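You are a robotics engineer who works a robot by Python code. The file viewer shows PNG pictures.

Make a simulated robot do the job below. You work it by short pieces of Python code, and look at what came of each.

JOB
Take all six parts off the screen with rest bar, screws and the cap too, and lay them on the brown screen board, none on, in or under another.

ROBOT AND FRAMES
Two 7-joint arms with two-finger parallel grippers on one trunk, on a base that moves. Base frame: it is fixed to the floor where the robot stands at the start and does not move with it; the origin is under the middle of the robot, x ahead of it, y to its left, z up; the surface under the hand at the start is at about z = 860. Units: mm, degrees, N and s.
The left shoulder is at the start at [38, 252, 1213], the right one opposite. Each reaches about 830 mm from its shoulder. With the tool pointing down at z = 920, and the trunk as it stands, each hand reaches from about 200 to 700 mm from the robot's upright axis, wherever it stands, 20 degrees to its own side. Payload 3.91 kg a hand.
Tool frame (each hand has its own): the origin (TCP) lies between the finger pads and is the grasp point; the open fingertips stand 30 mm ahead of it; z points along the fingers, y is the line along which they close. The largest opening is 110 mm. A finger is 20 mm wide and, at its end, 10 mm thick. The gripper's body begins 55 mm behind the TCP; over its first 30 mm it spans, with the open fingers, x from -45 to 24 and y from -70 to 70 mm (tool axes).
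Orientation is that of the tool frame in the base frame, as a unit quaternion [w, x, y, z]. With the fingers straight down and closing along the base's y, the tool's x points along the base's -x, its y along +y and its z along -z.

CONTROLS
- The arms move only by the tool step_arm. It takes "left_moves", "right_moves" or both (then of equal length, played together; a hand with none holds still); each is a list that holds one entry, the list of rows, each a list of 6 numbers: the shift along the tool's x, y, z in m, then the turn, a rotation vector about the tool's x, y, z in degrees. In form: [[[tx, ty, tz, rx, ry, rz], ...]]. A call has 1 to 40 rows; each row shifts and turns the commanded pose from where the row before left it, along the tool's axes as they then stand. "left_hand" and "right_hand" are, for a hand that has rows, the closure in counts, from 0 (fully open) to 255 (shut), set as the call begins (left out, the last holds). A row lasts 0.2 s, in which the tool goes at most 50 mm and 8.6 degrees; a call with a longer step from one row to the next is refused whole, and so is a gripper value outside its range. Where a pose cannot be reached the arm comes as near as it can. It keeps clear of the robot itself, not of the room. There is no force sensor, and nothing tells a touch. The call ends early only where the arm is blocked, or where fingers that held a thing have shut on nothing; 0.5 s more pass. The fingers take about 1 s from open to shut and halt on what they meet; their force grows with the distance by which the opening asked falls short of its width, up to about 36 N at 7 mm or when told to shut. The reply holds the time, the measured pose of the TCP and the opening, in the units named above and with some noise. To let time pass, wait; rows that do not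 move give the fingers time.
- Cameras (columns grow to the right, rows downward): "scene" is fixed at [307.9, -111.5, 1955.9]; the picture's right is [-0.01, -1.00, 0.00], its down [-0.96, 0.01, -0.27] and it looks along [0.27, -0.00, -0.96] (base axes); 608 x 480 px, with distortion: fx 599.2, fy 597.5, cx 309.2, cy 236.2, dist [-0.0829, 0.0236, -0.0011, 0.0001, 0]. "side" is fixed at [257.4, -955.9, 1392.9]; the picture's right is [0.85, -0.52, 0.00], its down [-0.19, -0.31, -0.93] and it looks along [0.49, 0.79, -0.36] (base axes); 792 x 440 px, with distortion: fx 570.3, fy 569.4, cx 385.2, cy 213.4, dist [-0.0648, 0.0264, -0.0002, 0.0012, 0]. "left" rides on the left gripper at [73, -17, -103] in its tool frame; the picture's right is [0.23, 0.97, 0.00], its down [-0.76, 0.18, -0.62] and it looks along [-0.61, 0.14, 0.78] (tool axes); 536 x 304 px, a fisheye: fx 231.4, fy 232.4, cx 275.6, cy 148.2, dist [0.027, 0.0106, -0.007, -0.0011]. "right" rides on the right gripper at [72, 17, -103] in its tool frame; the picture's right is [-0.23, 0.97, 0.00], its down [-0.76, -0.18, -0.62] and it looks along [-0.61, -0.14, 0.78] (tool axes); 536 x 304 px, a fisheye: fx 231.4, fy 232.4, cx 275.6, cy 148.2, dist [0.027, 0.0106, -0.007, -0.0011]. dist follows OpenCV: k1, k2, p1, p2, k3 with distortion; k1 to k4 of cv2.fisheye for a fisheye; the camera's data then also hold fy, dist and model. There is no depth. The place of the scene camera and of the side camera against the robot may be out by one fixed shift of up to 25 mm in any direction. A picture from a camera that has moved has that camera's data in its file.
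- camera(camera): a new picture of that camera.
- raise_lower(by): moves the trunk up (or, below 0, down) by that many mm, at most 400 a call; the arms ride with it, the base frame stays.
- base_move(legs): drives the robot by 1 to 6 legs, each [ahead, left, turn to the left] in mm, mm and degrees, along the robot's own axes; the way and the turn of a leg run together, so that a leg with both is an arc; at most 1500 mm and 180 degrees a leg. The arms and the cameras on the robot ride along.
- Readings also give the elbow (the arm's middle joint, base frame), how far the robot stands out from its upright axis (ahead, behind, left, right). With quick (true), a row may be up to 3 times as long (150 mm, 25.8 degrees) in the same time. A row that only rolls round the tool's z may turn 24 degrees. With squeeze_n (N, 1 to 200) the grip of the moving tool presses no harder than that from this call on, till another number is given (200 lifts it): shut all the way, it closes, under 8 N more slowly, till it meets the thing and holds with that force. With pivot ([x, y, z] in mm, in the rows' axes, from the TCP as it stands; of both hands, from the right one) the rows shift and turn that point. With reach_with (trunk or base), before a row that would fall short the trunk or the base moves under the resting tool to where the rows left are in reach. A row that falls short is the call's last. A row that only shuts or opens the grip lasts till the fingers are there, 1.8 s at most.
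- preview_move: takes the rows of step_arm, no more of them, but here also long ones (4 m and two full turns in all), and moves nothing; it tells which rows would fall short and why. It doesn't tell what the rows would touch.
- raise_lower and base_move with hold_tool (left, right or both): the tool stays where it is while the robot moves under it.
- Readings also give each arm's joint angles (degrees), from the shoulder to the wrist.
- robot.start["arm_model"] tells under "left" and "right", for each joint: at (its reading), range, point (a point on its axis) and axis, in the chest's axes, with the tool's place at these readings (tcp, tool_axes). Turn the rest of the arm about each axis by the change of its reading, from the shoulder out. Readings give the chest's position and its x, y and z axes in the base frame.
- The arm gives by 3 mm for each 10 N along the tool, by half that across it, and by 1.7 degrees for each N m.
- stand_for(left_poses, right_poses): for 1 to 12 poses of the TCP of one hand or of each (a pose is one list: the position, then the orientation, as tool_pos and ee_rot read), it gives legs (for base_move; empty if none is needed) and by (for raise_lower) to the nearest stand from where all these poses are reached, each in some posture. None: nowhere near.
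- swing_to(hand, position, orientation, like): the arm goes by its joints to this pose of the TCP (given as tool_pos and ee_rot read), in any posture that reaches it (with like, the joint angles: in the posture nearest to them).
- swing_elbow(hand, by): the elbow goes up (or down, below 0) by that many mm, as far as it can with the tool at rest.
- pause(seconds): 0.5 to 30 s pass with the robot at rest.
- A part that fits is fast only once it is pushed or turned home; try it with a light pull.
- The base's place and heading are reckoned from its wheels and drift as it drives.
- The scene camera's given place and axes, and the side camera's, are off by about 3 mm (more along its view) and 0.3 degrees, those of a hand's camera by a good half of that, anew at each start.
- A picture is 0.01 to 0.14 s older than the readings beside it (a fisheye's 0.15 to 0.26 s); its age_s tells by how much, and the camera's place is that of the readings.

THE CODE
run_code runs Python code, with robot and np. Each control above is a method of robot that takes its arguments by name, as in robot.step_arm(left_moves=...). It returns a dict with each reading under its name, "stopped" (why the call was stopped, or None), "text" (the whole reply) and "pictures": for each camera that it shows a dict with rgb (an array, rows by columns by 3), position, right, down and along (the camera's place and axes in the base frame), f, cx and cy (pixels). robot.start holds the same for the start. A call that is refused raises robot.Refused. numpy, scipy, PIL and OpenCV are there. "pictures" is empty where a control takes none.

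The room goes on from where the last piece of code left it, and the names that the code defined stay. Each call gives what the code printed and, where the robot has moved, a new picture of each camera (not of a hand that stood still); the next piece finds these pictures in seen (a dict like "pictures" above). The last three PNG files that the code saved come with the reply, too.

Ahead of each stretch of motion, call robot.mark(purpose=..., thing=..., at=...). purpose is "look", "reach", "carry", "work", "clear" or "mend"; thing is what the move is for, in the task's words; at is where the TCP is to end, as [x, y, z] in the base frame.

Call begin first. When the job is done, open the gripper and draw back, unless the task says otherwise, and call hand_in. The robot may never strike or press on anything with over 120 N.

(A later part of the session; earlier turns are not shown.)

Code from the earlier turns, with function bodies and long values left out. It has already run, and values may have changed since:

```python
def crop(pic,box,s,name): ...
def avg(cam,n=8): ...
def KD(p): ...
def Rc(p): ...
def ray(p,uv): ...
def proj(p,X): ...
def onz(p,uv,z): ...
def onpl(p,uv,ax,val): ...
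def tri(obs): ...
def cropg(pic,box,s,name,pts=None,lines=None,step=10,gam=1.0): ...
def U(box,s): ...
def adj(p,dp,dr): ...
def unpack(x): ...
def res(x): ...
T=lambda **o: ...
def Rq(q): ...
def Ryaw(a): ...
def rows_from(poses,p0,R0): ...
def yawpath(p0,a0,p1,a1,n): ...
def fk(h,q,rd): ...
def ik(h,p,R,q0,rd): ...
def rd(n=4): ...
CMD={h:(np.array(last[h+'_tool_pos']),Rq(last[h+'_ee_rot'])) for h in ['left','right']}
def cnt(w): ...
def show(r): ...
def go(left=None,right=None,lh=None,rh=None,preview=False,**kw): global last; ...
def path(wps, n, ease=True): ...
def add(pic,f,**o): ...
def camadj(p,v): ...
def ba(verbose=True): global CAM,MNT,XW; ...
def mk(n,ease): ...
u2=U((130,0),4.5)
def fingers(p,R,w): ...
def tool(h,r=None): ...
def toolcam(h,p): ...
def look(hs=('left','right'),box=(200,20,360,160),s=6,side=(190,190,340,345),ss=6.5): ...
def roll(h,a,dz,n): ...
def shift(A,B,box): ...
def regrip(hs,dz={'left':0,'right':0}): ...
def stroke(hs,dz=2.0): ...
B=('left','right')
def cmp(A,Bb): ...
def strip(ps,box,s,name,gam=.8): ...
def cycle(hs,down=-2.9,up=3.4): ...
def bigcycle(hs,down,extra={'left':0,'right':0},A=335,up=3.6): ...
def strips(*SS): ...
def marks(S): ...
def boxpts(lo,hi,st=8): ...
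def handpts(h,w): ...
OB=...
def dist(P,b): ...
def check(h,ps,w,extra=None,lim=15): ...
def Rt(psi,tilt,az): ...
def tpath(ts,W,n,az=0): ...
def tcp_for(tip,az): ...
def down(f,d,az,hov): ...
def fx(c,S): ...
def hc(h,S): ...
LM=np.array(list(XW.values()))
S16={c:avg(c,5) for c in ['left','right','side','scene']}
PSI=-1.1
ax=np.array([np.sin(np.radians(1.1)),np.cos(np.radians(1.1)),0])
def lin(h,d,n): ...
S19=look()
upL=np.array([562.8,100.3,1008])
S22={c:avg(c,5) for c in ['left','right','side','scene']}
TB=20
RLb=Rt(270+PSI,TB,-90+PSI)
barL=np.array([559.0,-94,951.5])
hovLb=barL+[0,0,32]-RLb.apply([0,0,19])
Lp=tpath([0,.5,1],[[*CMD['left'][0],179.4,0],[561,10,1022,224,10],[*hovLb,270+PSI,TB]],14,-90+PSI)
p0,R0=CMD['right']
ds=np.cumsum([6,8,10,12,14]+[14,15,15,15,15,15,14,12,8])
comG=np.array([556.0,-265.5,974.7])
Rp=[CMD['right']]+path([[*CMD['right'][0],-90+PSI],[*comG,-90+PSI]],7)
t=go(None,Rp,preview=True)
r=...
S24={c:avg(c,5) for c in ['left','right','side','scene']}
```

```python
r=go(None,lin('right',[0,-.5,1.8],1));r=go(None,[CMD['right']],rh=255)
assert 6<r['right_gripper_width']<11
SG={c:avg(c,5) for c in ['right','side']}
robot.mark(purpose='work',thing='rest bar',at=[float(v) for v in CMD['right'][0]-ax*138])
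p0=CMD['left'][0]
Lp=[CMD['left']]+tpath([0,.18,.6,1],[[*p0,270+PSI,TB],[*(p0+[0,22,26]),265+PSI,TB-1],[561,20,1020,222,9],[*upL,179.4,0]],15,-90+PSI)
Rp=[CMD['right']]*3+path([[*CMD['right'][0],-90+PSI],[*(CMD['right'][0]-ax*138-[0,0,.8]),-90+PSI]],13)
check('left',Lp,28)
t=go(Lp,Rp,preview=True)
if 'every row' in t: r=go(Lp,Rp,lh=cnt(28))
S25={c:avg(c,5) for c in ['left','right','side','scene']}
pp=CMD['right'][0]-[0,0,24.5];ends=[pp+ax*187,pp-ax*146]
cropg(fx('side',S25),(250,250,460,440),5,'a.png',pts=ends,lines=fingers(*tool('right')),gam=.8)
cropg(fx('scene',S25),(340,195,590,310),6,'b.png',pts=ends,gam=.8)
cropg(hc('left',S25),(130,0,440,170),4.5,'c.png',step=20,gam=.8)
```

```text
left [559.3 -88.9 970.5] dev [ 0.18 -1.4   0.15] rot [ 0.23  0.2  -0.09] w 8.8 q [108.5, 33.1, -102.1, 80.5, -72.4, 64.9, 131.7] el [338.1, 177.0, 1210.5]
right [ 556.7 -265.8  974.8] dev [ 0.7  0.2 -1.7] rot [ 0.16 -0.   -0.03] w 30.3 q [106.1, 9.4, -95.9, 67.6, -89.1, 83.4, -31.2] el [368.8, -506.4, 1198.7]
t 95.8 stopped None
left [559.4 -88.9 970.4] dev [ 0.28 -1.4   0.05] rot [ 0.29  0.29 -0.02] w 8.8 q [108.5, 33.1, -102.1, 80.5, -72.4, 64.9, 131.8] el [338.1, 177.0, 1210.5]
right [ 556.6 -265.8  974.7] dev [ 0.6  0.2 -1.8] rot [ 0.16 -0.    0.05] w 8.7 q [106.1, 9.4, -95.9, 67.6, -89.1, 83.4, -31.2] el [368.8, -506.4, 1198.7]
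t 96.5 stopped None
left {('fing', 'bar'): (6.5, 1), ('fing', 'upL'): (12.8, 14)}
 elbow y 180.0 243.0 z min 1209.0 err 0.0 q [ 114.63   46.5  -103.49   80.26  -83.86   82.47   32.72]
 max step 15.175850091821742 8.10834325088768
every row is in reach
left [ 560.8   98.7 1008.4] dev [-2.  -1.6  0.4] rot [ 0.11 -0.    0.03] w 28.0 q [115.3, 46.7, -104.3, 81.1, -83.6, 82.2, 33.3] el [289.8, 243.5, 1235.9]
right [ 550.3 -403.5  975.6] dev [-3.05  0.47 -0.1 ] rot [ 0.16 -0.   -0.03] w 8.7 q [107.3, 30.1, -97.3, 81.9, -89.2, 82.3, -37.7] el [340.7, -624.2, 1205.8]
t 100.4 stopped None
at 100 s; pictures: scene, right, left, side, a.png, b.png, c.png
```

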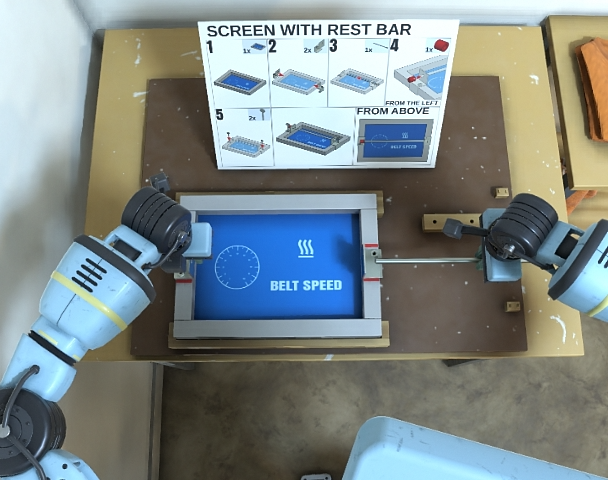

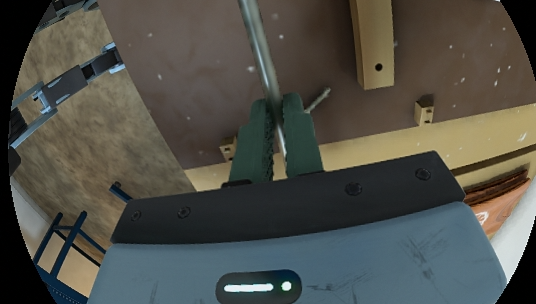

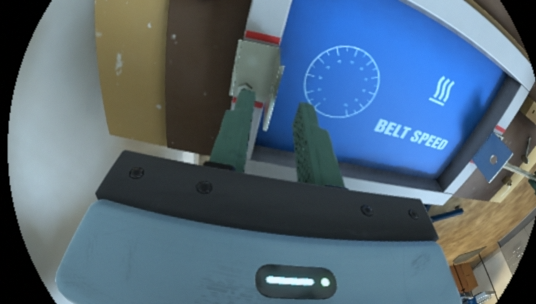

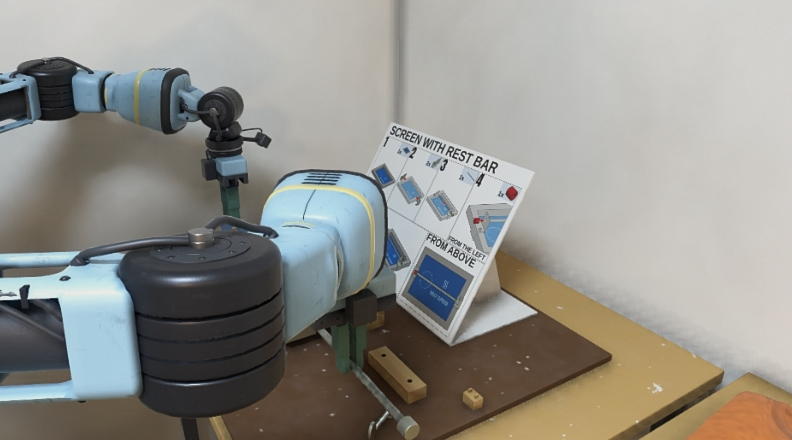

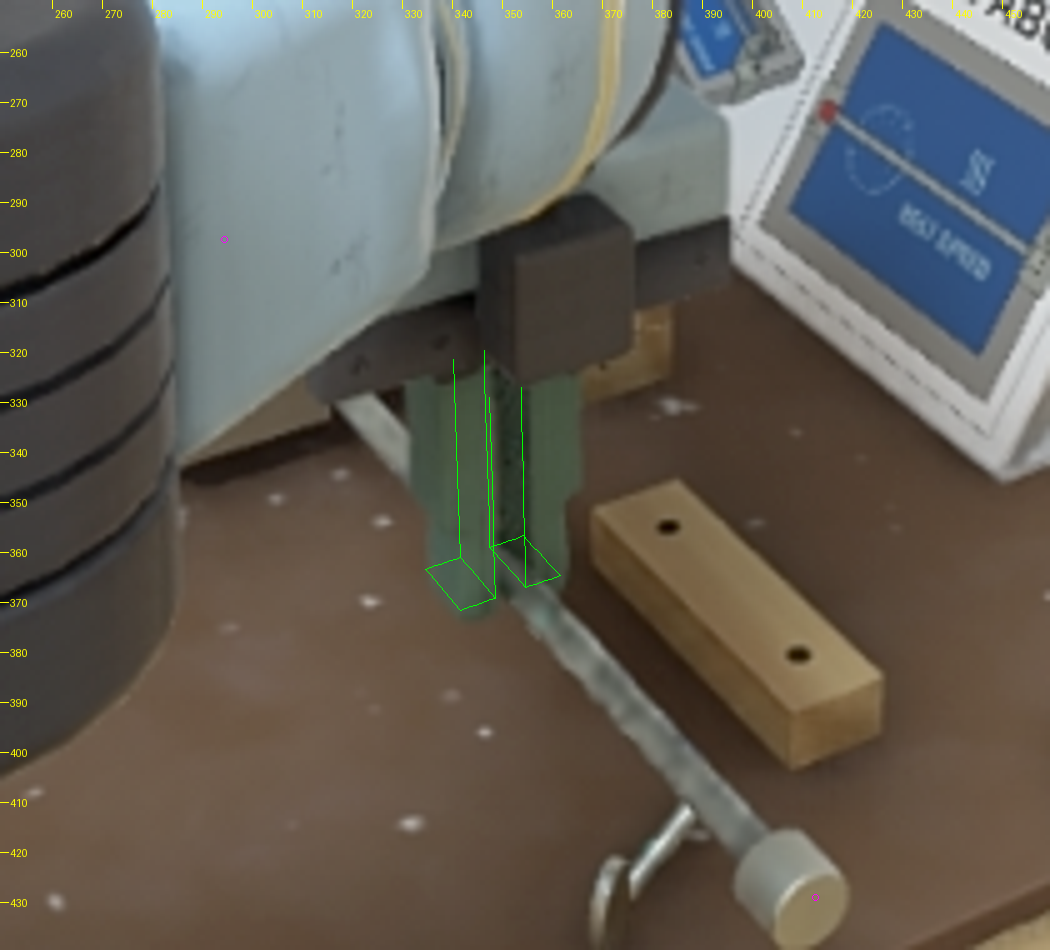

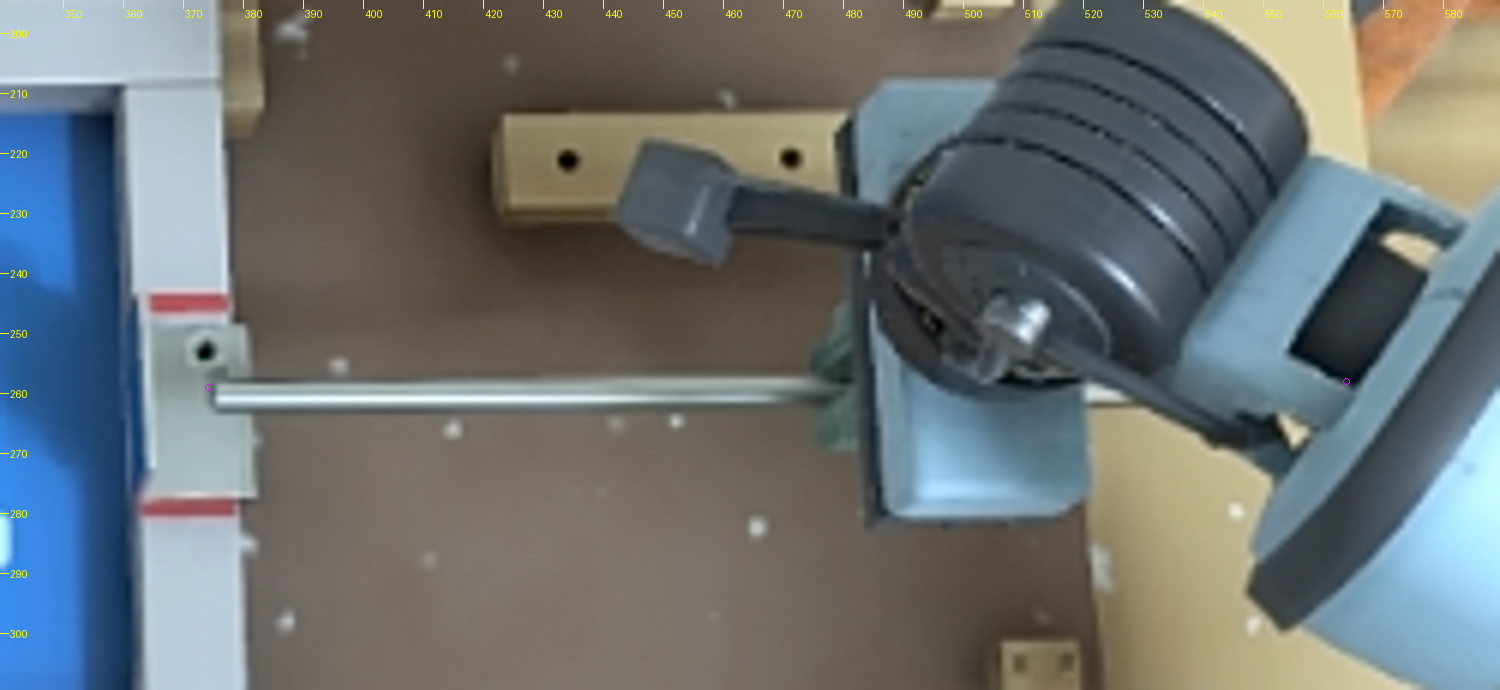

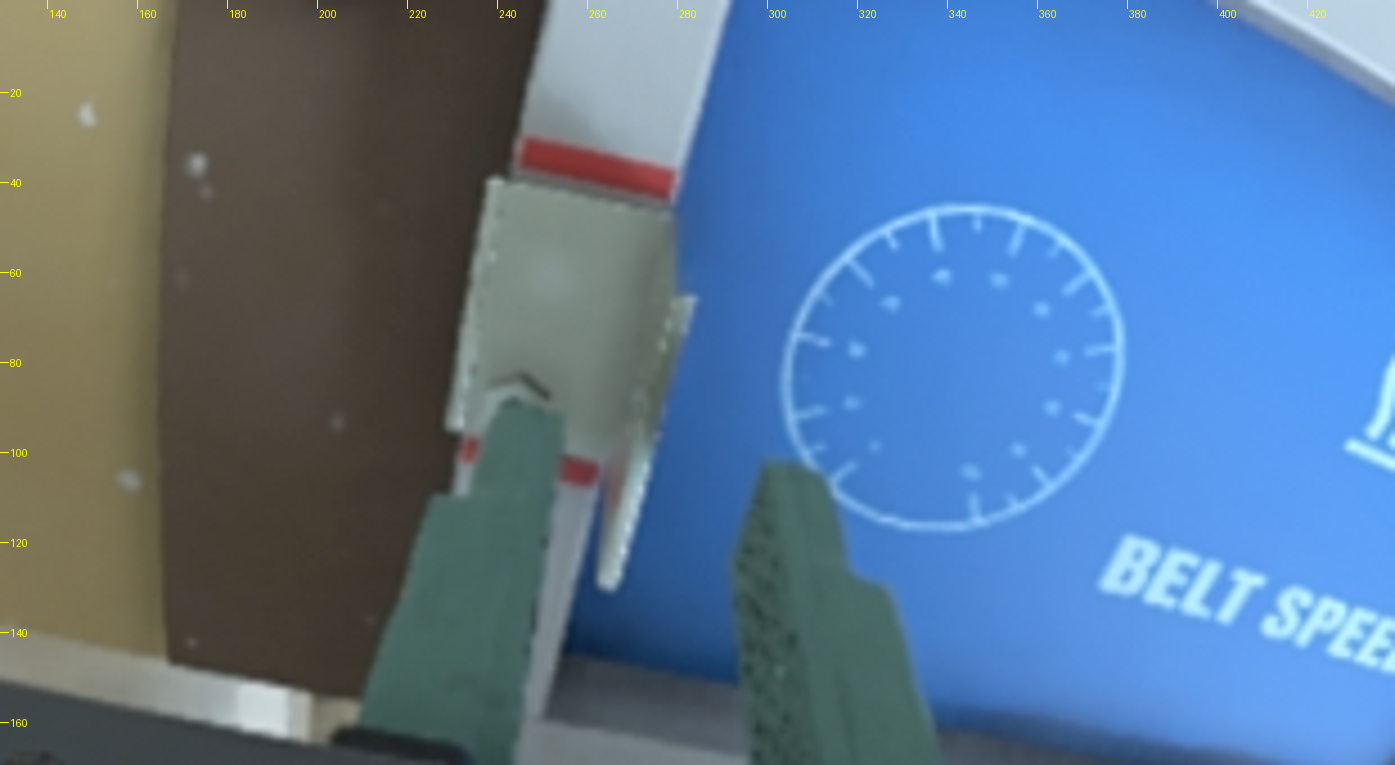

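```python
del OB['bar'];OB['board']=((398,-620,800),(1090,325,870));OB['screwR']=((540,-475,870),(606,-422,893))
barP=np.array([563,-316,904.]);p0=CMD['right'][0]
Rp=tpath([0,.3,.62,.85,1],[[*p0,-90+PSI],[557,-385,975,-124],[562,-325,958,-158],[563,-316,918,-162],[*barP,-162]],17)
barpts=np.r_[boxpts((-131,-5,19),(186,5,29),6),boxpts((-148,-9.5,14),(-131,9.5,33),6)]
check('right',Rp,9,barpts,lim=22)
t=go(None,Rp,preview=True)
if 'every row' in t:
    robot.mark(purpose='carry',thing='rest bar',at=[563,-316,901])
    r=go(None,Rp)
S26={c:avg(c,5) for c in ['right','side','scene']}
p,R=CMD['right'];ends=[p+R.apply([186,0,23.5]),p+R.apply([-147,0,23.5])]
cropg(fx('side',S26),(220,290,460,430),5,'a.png',pts=ends,lines=fingers(p,R,9),gam=.8)
cropg(fx('scene',S26),(350,150,540,370),4.5,'b.png',pts=ends,gam=.8);print(toolcam('right',S26['right'])[0])
```

```text
right {('held', 'brR'): (19.7, 0), ('held', 'upR'): (17.8, 0), ('held', 'rail2'): (17.2, 12), ('fing', 'board'): (4.0, 16), ('held', 'board'): (1.0, 16), ('held', 'block'): (18.0, 16), ('held', 'sign0'): (15.6, 16)}
 elbow y -621.0 -539.0 z min 1165.0 err 0.0 q [100.7   14.67 -99.7   67.99 -92.18  76.78  35.64]
 max step 14.48528059813499 7.669682856611011
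every row is in reach
left [ 561.1   98.5 1008.2] dev [-1.7 -1.8  0.2] rot [0.   0.11 0.03] w 28.0 q [115.0, 46.5, -104.4, 80.7, -83.4, 82.1, 33.2] el [290.5, 245.1, 1238.8]
right [ 564.4 -316.1  902.5] dev [ 1.4 -0.1 -1.5] rot [ 0.11  0.02 -0.17] w 8.7 q [100.1, 14.3, -99.4, 67.0, -92.3, 76.8, 35.2] el [359.1, -532.3, 1164.4]
t 104.6 stopped None
[ 564.76 -314.92  902.85]
at 105 s; pictures: scene, right, side, a.png, b.png
```

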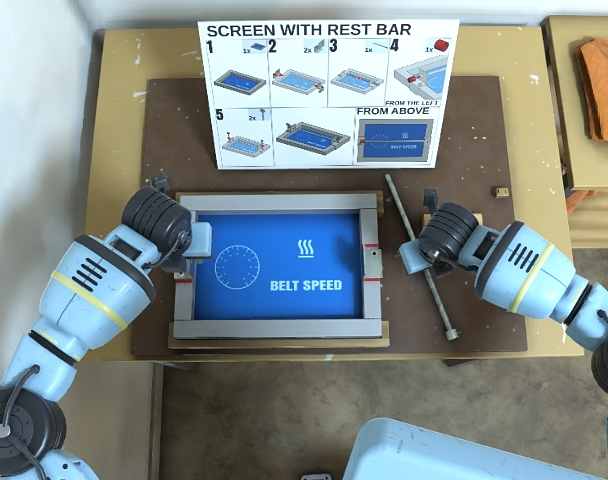

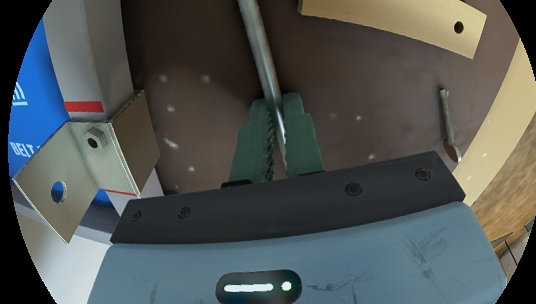

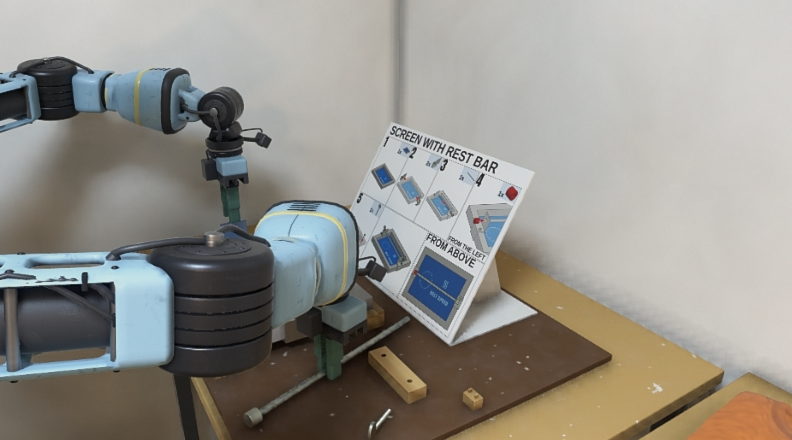

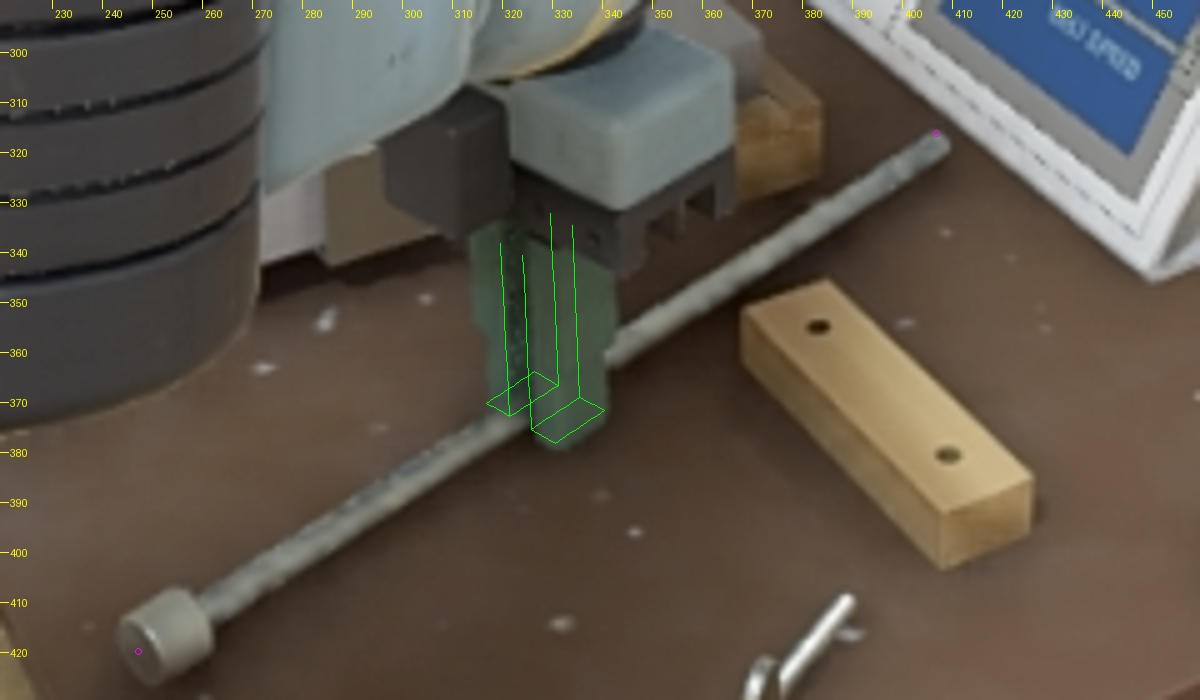

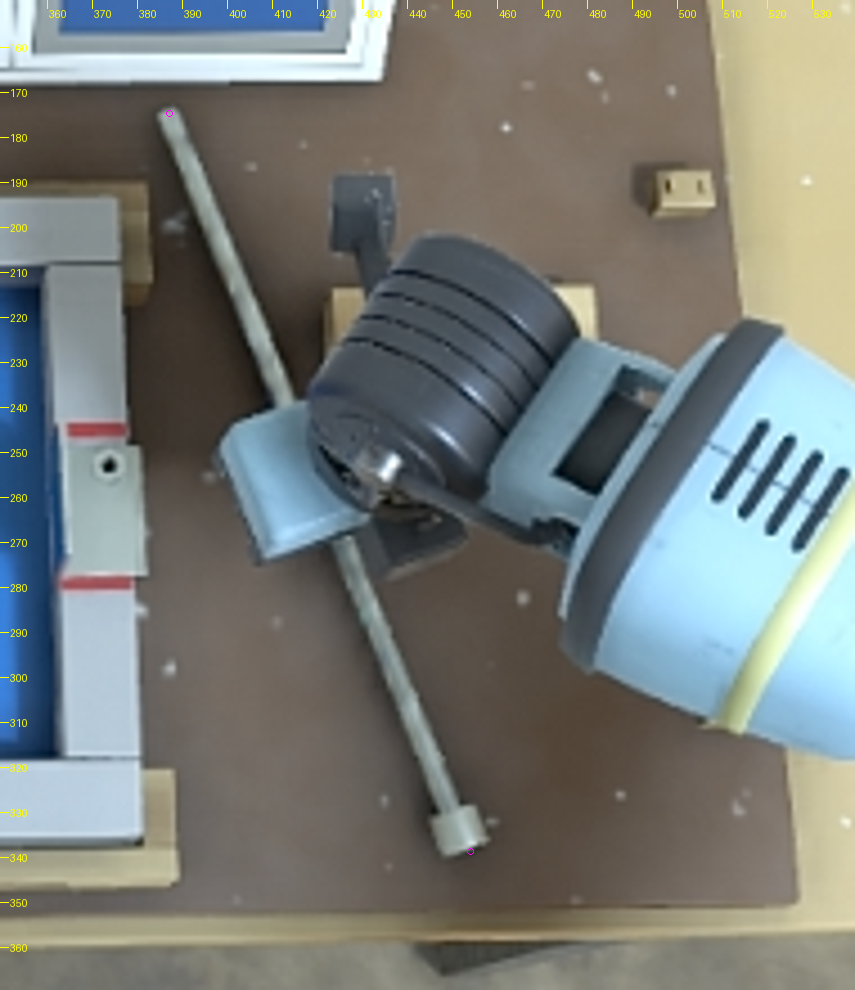

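```python
us=U((220,290),5);uc=U((350,150),4.5)
print(tri([(CAM['side'],us(937,141)),(CAM['scene'],uc(168,114))]),tri([(CAM['side'],us(140,653)),(CAM['scene'],uc(466,849))]))
r=go(None,lin('right',[0,0,-3.3],2))
robot.mark(purpose='clear',thing='rest bar',at=[563,-316,950])
r=go(None,[CMD['right']]*3,rh=cnt(20))
S27={c:avg(c,5) for c in ['right','side','scene','left']}
cropg(fx('side',S27),(220,290,460,430),5,'a.png',pts=ends,gam=.8)
uu=U((340,195),6)
cropg(fx('scene',S27),(345,230,400,290),14,'b.png',gam=.9)
c=hc('left',S25)
print('fingers',np.array([onz(c,u2(*p),978.5) for p in [(565,408),(763,460)]]),'\nupL',np.array([onz(c,u2(*p),968) for p in [(688,297),(609,591)]]))
```

```text
(array([ 740.54, -258.37,  877.32]), [0.3, 0.3]) (array([ 424.29, -359.97,  878.48]), [0.2, 0.2])
left [ 560.9   98.5 1008.4] dev [-1.9 -1.8  0.4] rot [0.   0.11 0.03] w 28.0 q [115.0, 46.5, -104.4, 80.7, -83.4, 82.1, 33.2] el [290.5, 245.1, 1238.8]
right [ 563.9 -315.6  901.6] dev [0.9 0.4 0.9] rot [ 0.    0.   -0.17] w 8.7 q [100.0, 14.3, -99.5, 67.1, -92.4, 76.7, 35.3] el [361.8, -534.2, 1164.2]
t 105.3 stopped None
left [ 560.7   98.5 1008.1] dev [-2.1 -1.8  0.1] rot [0.   0.11 0.03] w 28.0 q [114.9, 46.5, -104.4, 80.7, -83.4, 82.1, 33.2] el [290.5, 245.1, 1238.8]
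right [ 563.6 -315.1  901.6] dev [0.6 0.9 0.9] rot [ 0.02 -0.11 -0.17] w 20.0 q [100.0, 14.3, -99.5, 67.2, -92.5, 76.7, 35.4] el [361.8, -534.2, 1164.2]
t 106.3 stopped None
fingers [[573.72 114.69 978.5 ]
 [571.82  85.69 978.5 ]] 
upL [[589.68 100.68 968.  ]
 [537.29 101.79 968.  ]]
at 106 s; pictures: scene, right, side, a.png, b.png
```

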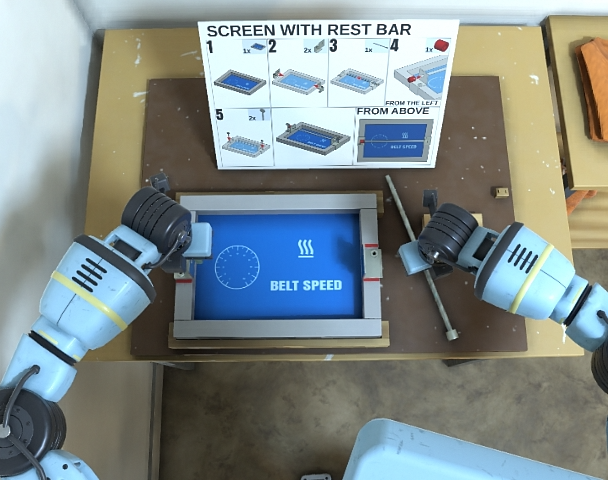

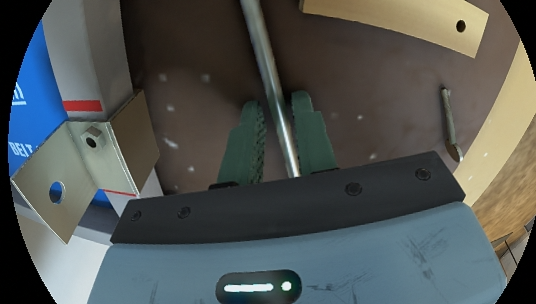

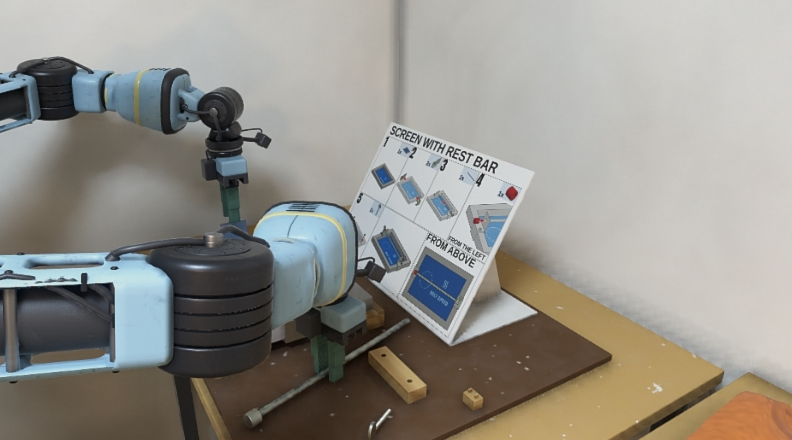

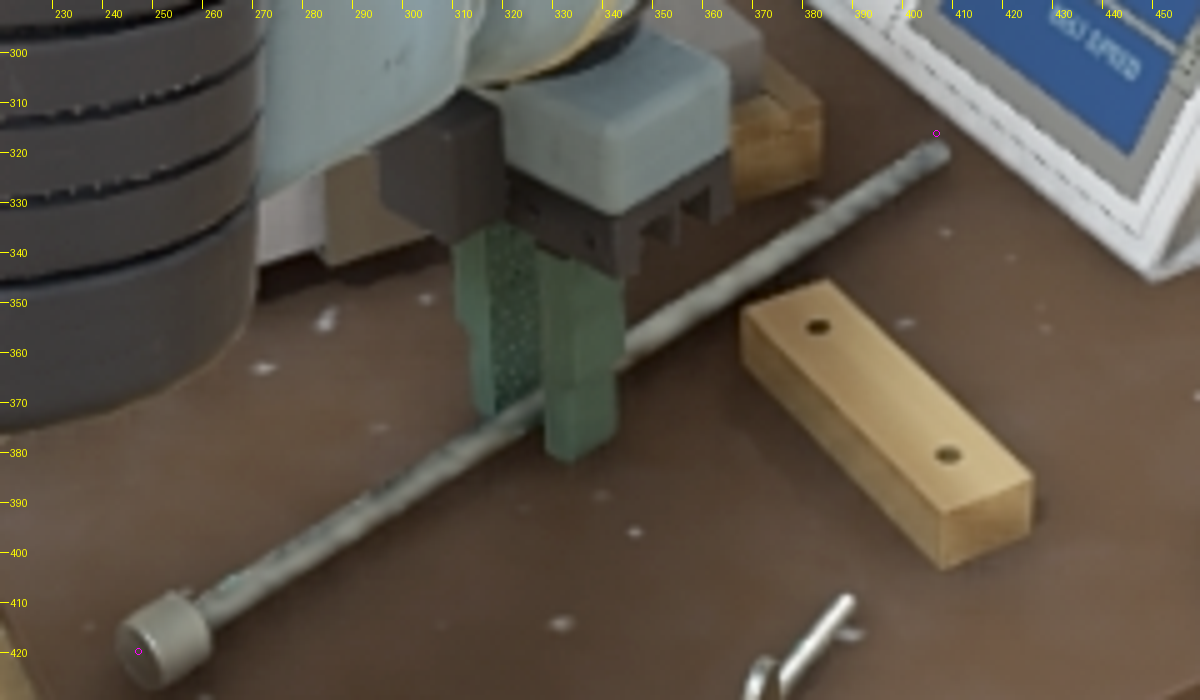

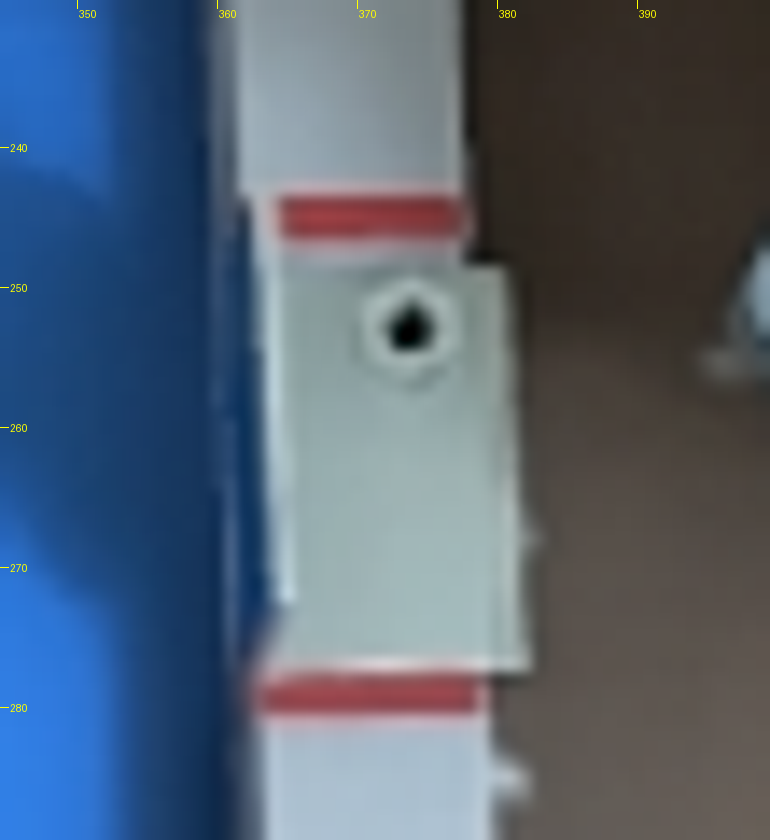

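```python
ub=U((345,230),14);UR=np.array([onz(CAM['scene'],ub(*p),968) for p in [(263,200),(286,604)]]);print(UR)
OB['bar']=((548,-322,870),(575,-311,884))
upR=np.array([555.8,-198.3,1006]);p0=CMD['right'][0]
Rp=tpath([0,.2,.52,.76,1],[[*p0,-162],[*(p0+[0,0,42]),-162.5],[559,-258,1006,-173],[*upR,-180.4],[555.8,-198.3,970,-180.4]],16)
gLb=np.array([563.4,101.2,970.])
Lp=[CMD['left']]*11+path([[*CMD['left'][0],179.4],[*gLb,179.3]],5)
check('right',Rp,28);check('left',Lp,28)
t=go(Lp,Rp,preview=True)
if 'every row' in t:
    robot.mark(purpose='reach',thing='brackets',at=[555.8,-198.3,970])
    r=go(Lp,Rp,rh=cnt(28))
S28={c:avg(c,5) for c in ['right','side','scene','left']}
cropg(hc('left',S28),(190,20,370,170),5,'a.png',step=20,gam=.8)
cropg(hc('right',S28),(190,20,370,170),5,'b.png',step=20,gam=.8)
```

```text
[[ 580.28 -197.82  968.  ]
 [ 529.82 -198.3   968.  ]]
right {('fing', 'board'): (14.0, 0), ('fing', 'bar'): (4.6, 0), ('fing', 'upR'): (7.1, 9), ('fing', 'brR'): (13.0, 15)}
 elbow y -543.0 -439.0 z min 1170.0 err 0.0 q [105.23  -2.34 -96.72  55.39 -88.18  83.19  57.64]
 max step 20.387531329808997 2.6262232715140703
left {('fing', 'upL'): (10.7, 15), ('fing', 'brL'): (13.0, 15)}
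 elbow y 240.0 242.0 z min 1221.0 err 0.0 q [ 111.3    45.55 -105.36   78.83  -84.91   78.06   32.23]
 max step 9.427817121688328 0.024799999999996502
every row is in reach
left [564.1 100.9 969.6] dev [ 0.7 -0.3 -0.4] rot [0.   0.11 0.13] w 28.0 q [111.1, 45.9, -105.0, 79.4, -85.2, 78.4, 32.7] el [294.5, 240.5, 1219.5]
right [ 556.2 -199.1  970.5] dev [ 0.4 -0.8  0.5] rot [ 0.    0.11 -0.17] w 28.0 q [104.9, -2.6, -96.0, 54.9, -88.7, 83.8, 57.6] el [367.5, -437.6, 1191.4]
t 110.5 stopped None
at 111 s; pictures: scene, right, left, side, a.png, b.png
```

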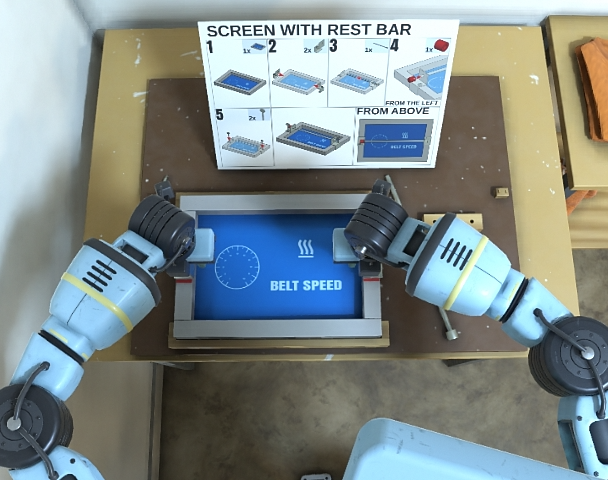

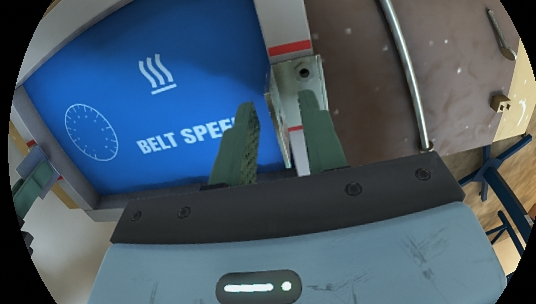

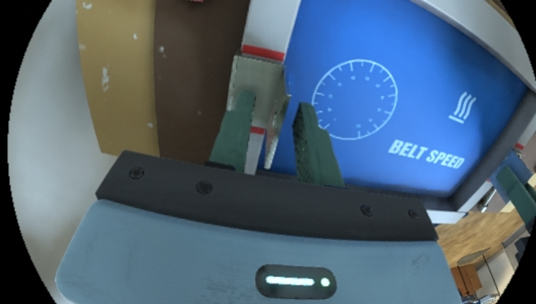

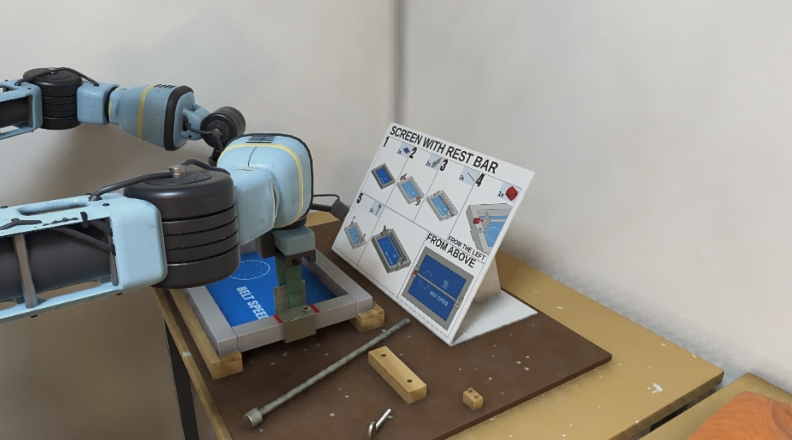

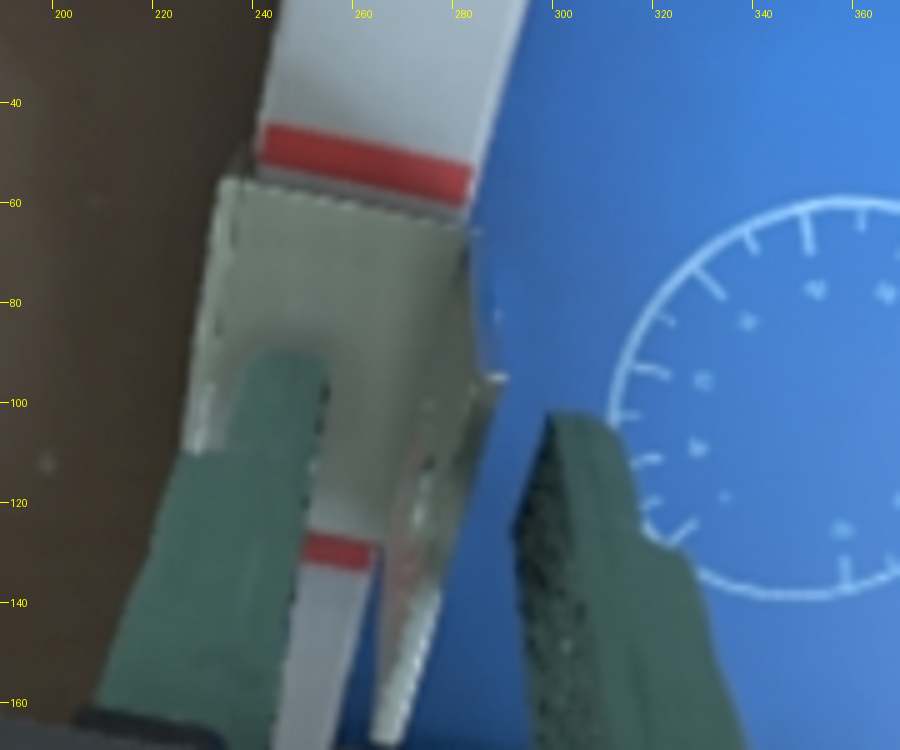

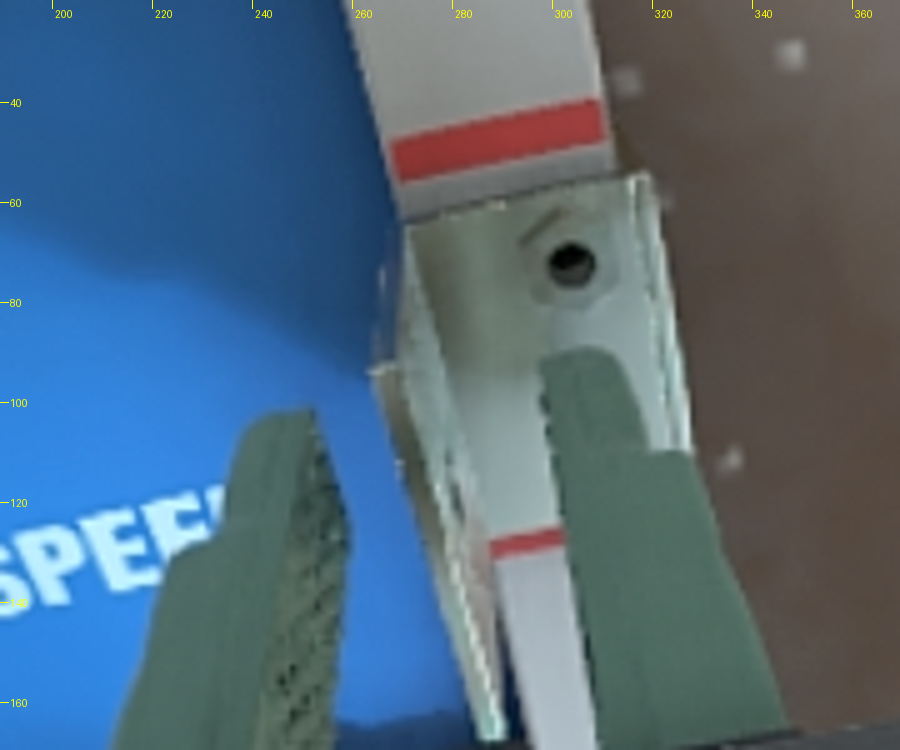

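```python
r=go([CMD['left']],[CMD['right']],lh=255,rh=255)
assert all(0.5<r[h+'_gripper_width']<5 for h in B)
robot.mark(purpose='work',thing='brackets',at=[555,-243,971])
af=np.array([np.sin(np.radians(.8)),np.cos(np.radians(.8)),0])
r=go(lin('left',af*12+[0,0,.8],4),lin('right',-af*12+[0,0,.8],4))
S29={c:avg(c,5) for c in ['right','side','scene','left']}
print('frame',shift(S28['scene'],S29['scene'],(215,265,345,330)))
cropg(hc('left',S29),(190,20,370,170),5,'a.png',step=20,gam=.8)
cropg(hc('right',S29),(190,20,370,170),5,'b.png',step=20,gam=.8)
cropg(S29['side'],(250,260,350,360),8,'c.png',gam=.8)
```

```text
left [564.1 100.9 969.6] dev [ 0.7 -0.3 -0.4] rot [0.12 0.11 0.13] w 2.9 q [111.1, 45.9, -105.0, 79.4, -85.2, 78.4, 32.7] el [294.5, 240.5, 1219.5]
right [ 556.2 -199.   970.5] dev [ 0.4 -0.7  0.5] rot [ 0.11  0.11 -0.17] w 2.7 q [104.9, -2.6, -96.0, 54.9, -88.6, 83.8, 57.6] el [367.5, -437.6, 1191.4]
t 111.3 stopped None
left [562.9 112.4 970.1] dev [-0.67 -0.8  -0.7 ] rot [0.   0.11 0.13] w 2.9 q [111.0, 46.8, -104.8, 78.5, -85.1, 78.5, 31.0] el [289.1, 243.8, 1216.6]
right [ 557.5 -210.4  971.4] dev [ 1.87 -0.1   0.6 ] rot [ 0.11  0.11 -0.17] w 2.7 q [105.1, -0.2, -96.0, 57.8, -88.7, 83.7, 58.1] el [367.3, -451.7, 1198.7]
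t 112.6 stopped None
frame (array([0.02, 0.02]), 0.999)
at 113 s; pictures: scene, right, left, side, a.png, b.png, c.png
```

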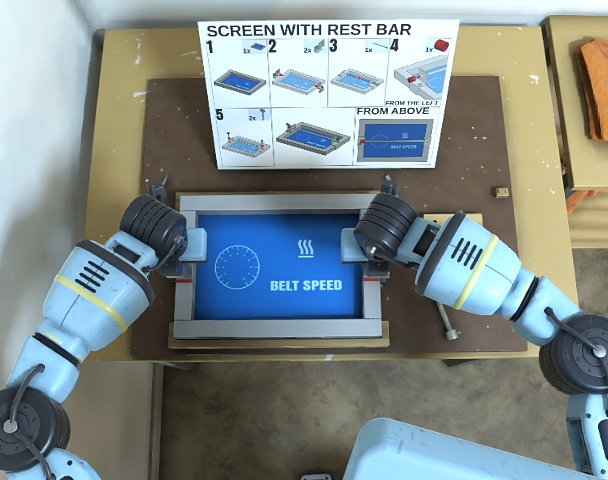

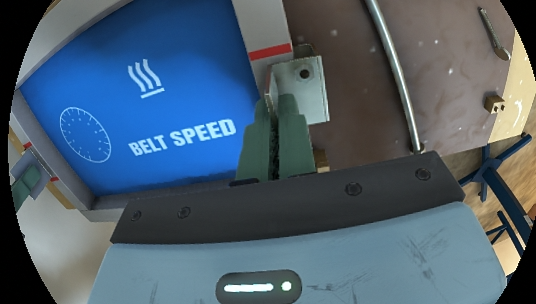

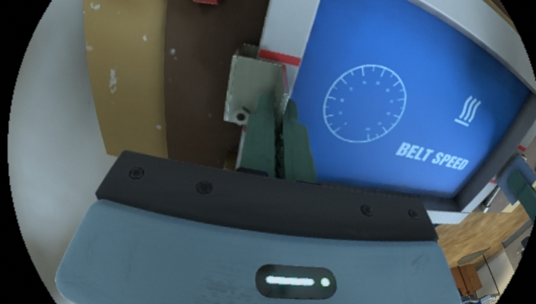

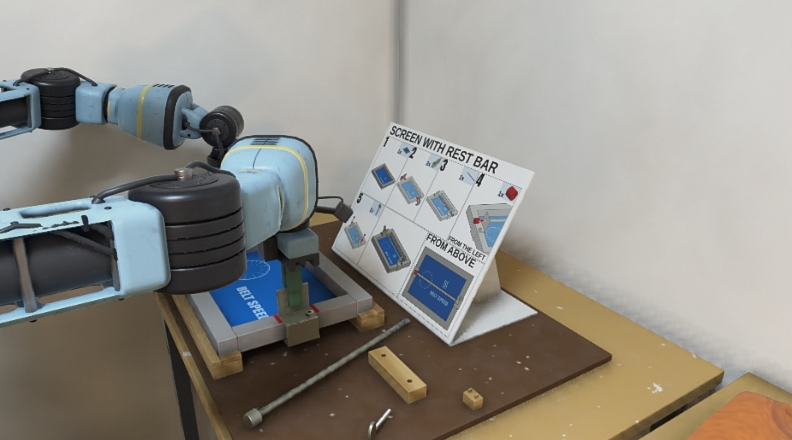

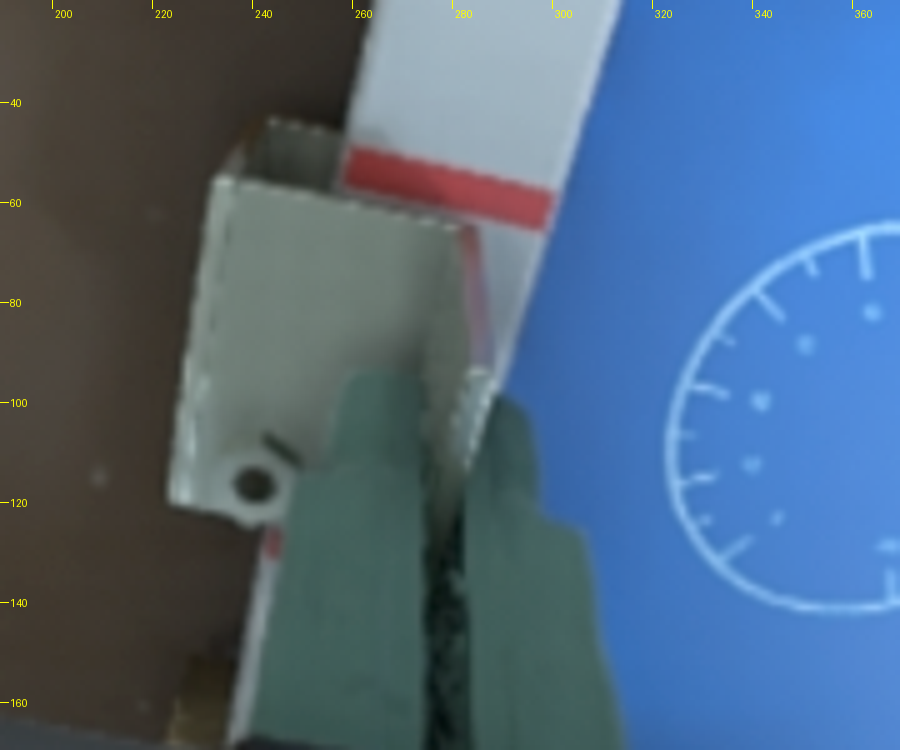

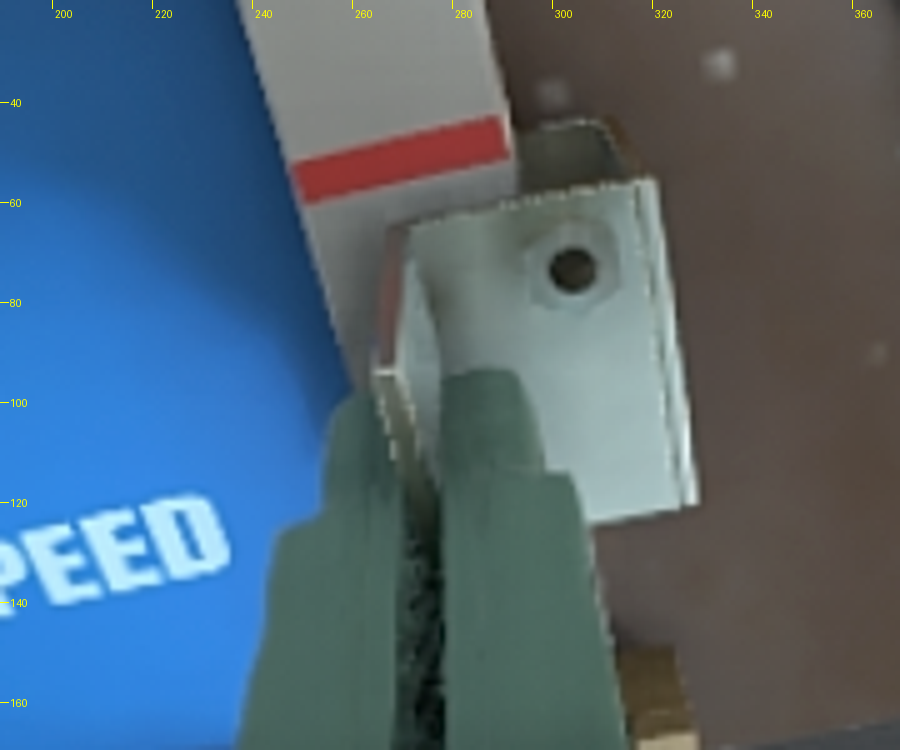

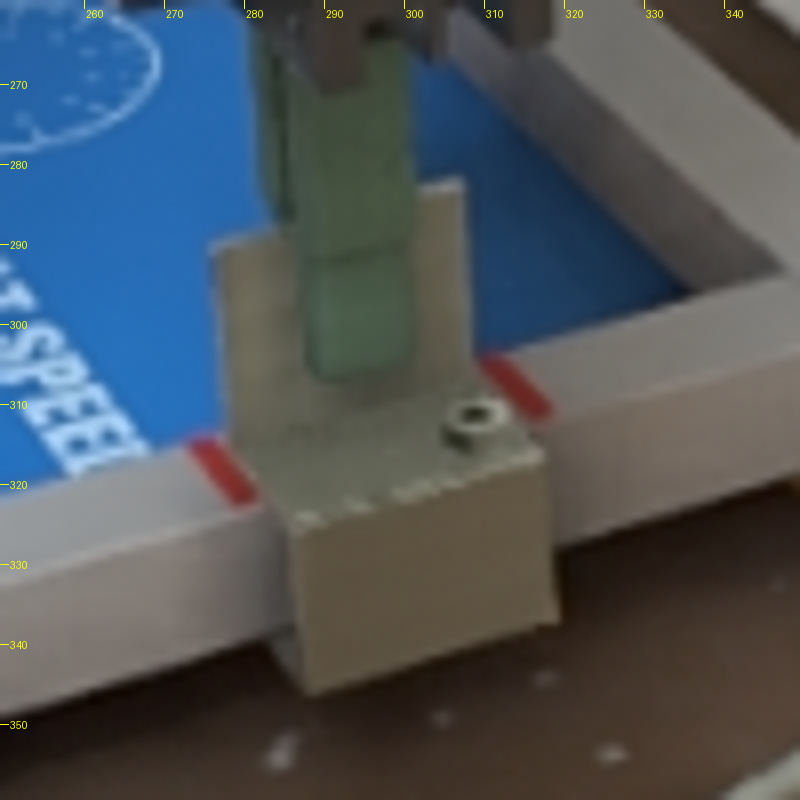

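```python
for k in ['brL','upL','brR','upR','bar']: OB.pop(k)
for i,x in enumerate(range(420,740,20)): y=-361+(x-420)*.322;OB['bar%d'%i]=((x,y-(10 if i==0 else 5),870),(x+20,y+(16 if i==0 else 12),888 if i==0 else 883))
pL,pR=CMD['left'][0],CMD['right'][0]
Lp=lin('left',af*28,4)+tpath([0,.5,1],[[*(pL+af*28),179.3],[560,160,968,179.3],[555,164,955.5,179.3]],7)
Rp=lin('right',-af*28,4)+tpath([0,.3,.7,1],[[*(pR-af*28),-180.4],[546,-285,985,-180.4],[514,-368,982,-180.4],[505,-386,955.5,-180.4]],10)
check('left',Lp[3:],3,boxpts((-26,-35,2),(26,2,84),5),lim=30);check('right',Rp[3:],3,boxpts((-26,-2,2),(26,35,84),5),lim=30)
t=go(Lp,Rp,preview=True)
if 'every row' in t:
    robot.mark(purpose='carry',thing='brackets',at=[505,-386,952])
    r=go(Lp,Rp)
S30={c:avg(c,5) for c in ['right','side','scene','left']}
print('frame',shift(S28['scene'],S30['scene'],(215,265,345,330)))
cropg(hc('left',S30),(190,10,370,160),5,'a.png',step=20,gam=.7)
cropg(hc('right',S30),(190,10,370,160),5,'b.png',step=20,gam=.7,pts=LM)
cropg(S30['side'],(260,340,380,440),8,'c.png',gam=.8)
for h in B: print(toolcam(h,S29[h])[0],toolcam(h,S30[h])[0])
```

```text
left {('fing', 'frame'): (20.1, 7), ('held', 'board'): (1.5, 7), ('held', 'frame'): (6.9, 0), ('held', 'capP'): (25.6, 0)}
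 elbow y 254.0 265.0 z min 1213.0 err 0.0 q [ 109.69   51.5  -105.38   76.95  -85.55   76.91   24.59]
 max step 28.000000000000007 0.0
right {('fing', 'frame'): (20.8, 0), ('held', 'board'): (1.5, 10), ('held', 'frame'): (6.1, 0), ('held', 'bar8'): (14.5, 1), ('held', 'bar9'): (23.7, 1), ('held', 'bar6'): (17.3, 5), ('held', 'bar7'): (15.9, 2), ('held', 'bar4'): (17.2, 5), ('held', 'bar5'): (17.2, 5), ('held', 'bar3'): (16.9, 6), ('held', 'bar2'): (21.2, 7), ('held', 'screwR'): (8.2, 9), ('held', 'bar1'): (30.0, 9)}
 elbow y -635.0 -481.0 z min 1196.0 err 0.0 q [105.49  32.33 -98.4   93.02 -92.33  80.56  60.89]
 max step 28.000000000000014 0.0
every row is in reach
left [555.1 163.4 955.5] dev [ 0.1 -0.6  0. ] rot [0.   0.11 0.13] w 2.9 q [109.4, 51.8, -104.6, 77.3, -85.9, 77.4, 25.0] el [272.5, 264.5, 1210.4]
right [ 505.7 -385.7  955.7] dev [0.7 0.3 0.2] rot [ 0.11  0.11 -0.17] w 2.7 q [106.1, 32.1, -99.0, 93.0, -91.8, 80.4, 61.2] el [332.8, -634.3, 1197.2]
t 115.8 stopped None
frame (array([ 0.04, -0.02]), 0.995)
[563.01 112.76 969.85] [554.83 164.23 955.98]
[ 555.94 -209.3   969.54] [ 505.58 -384.24  954.78]
at 116 s; pictures: scene, right, left, side, a.png, b.png, c.png
```

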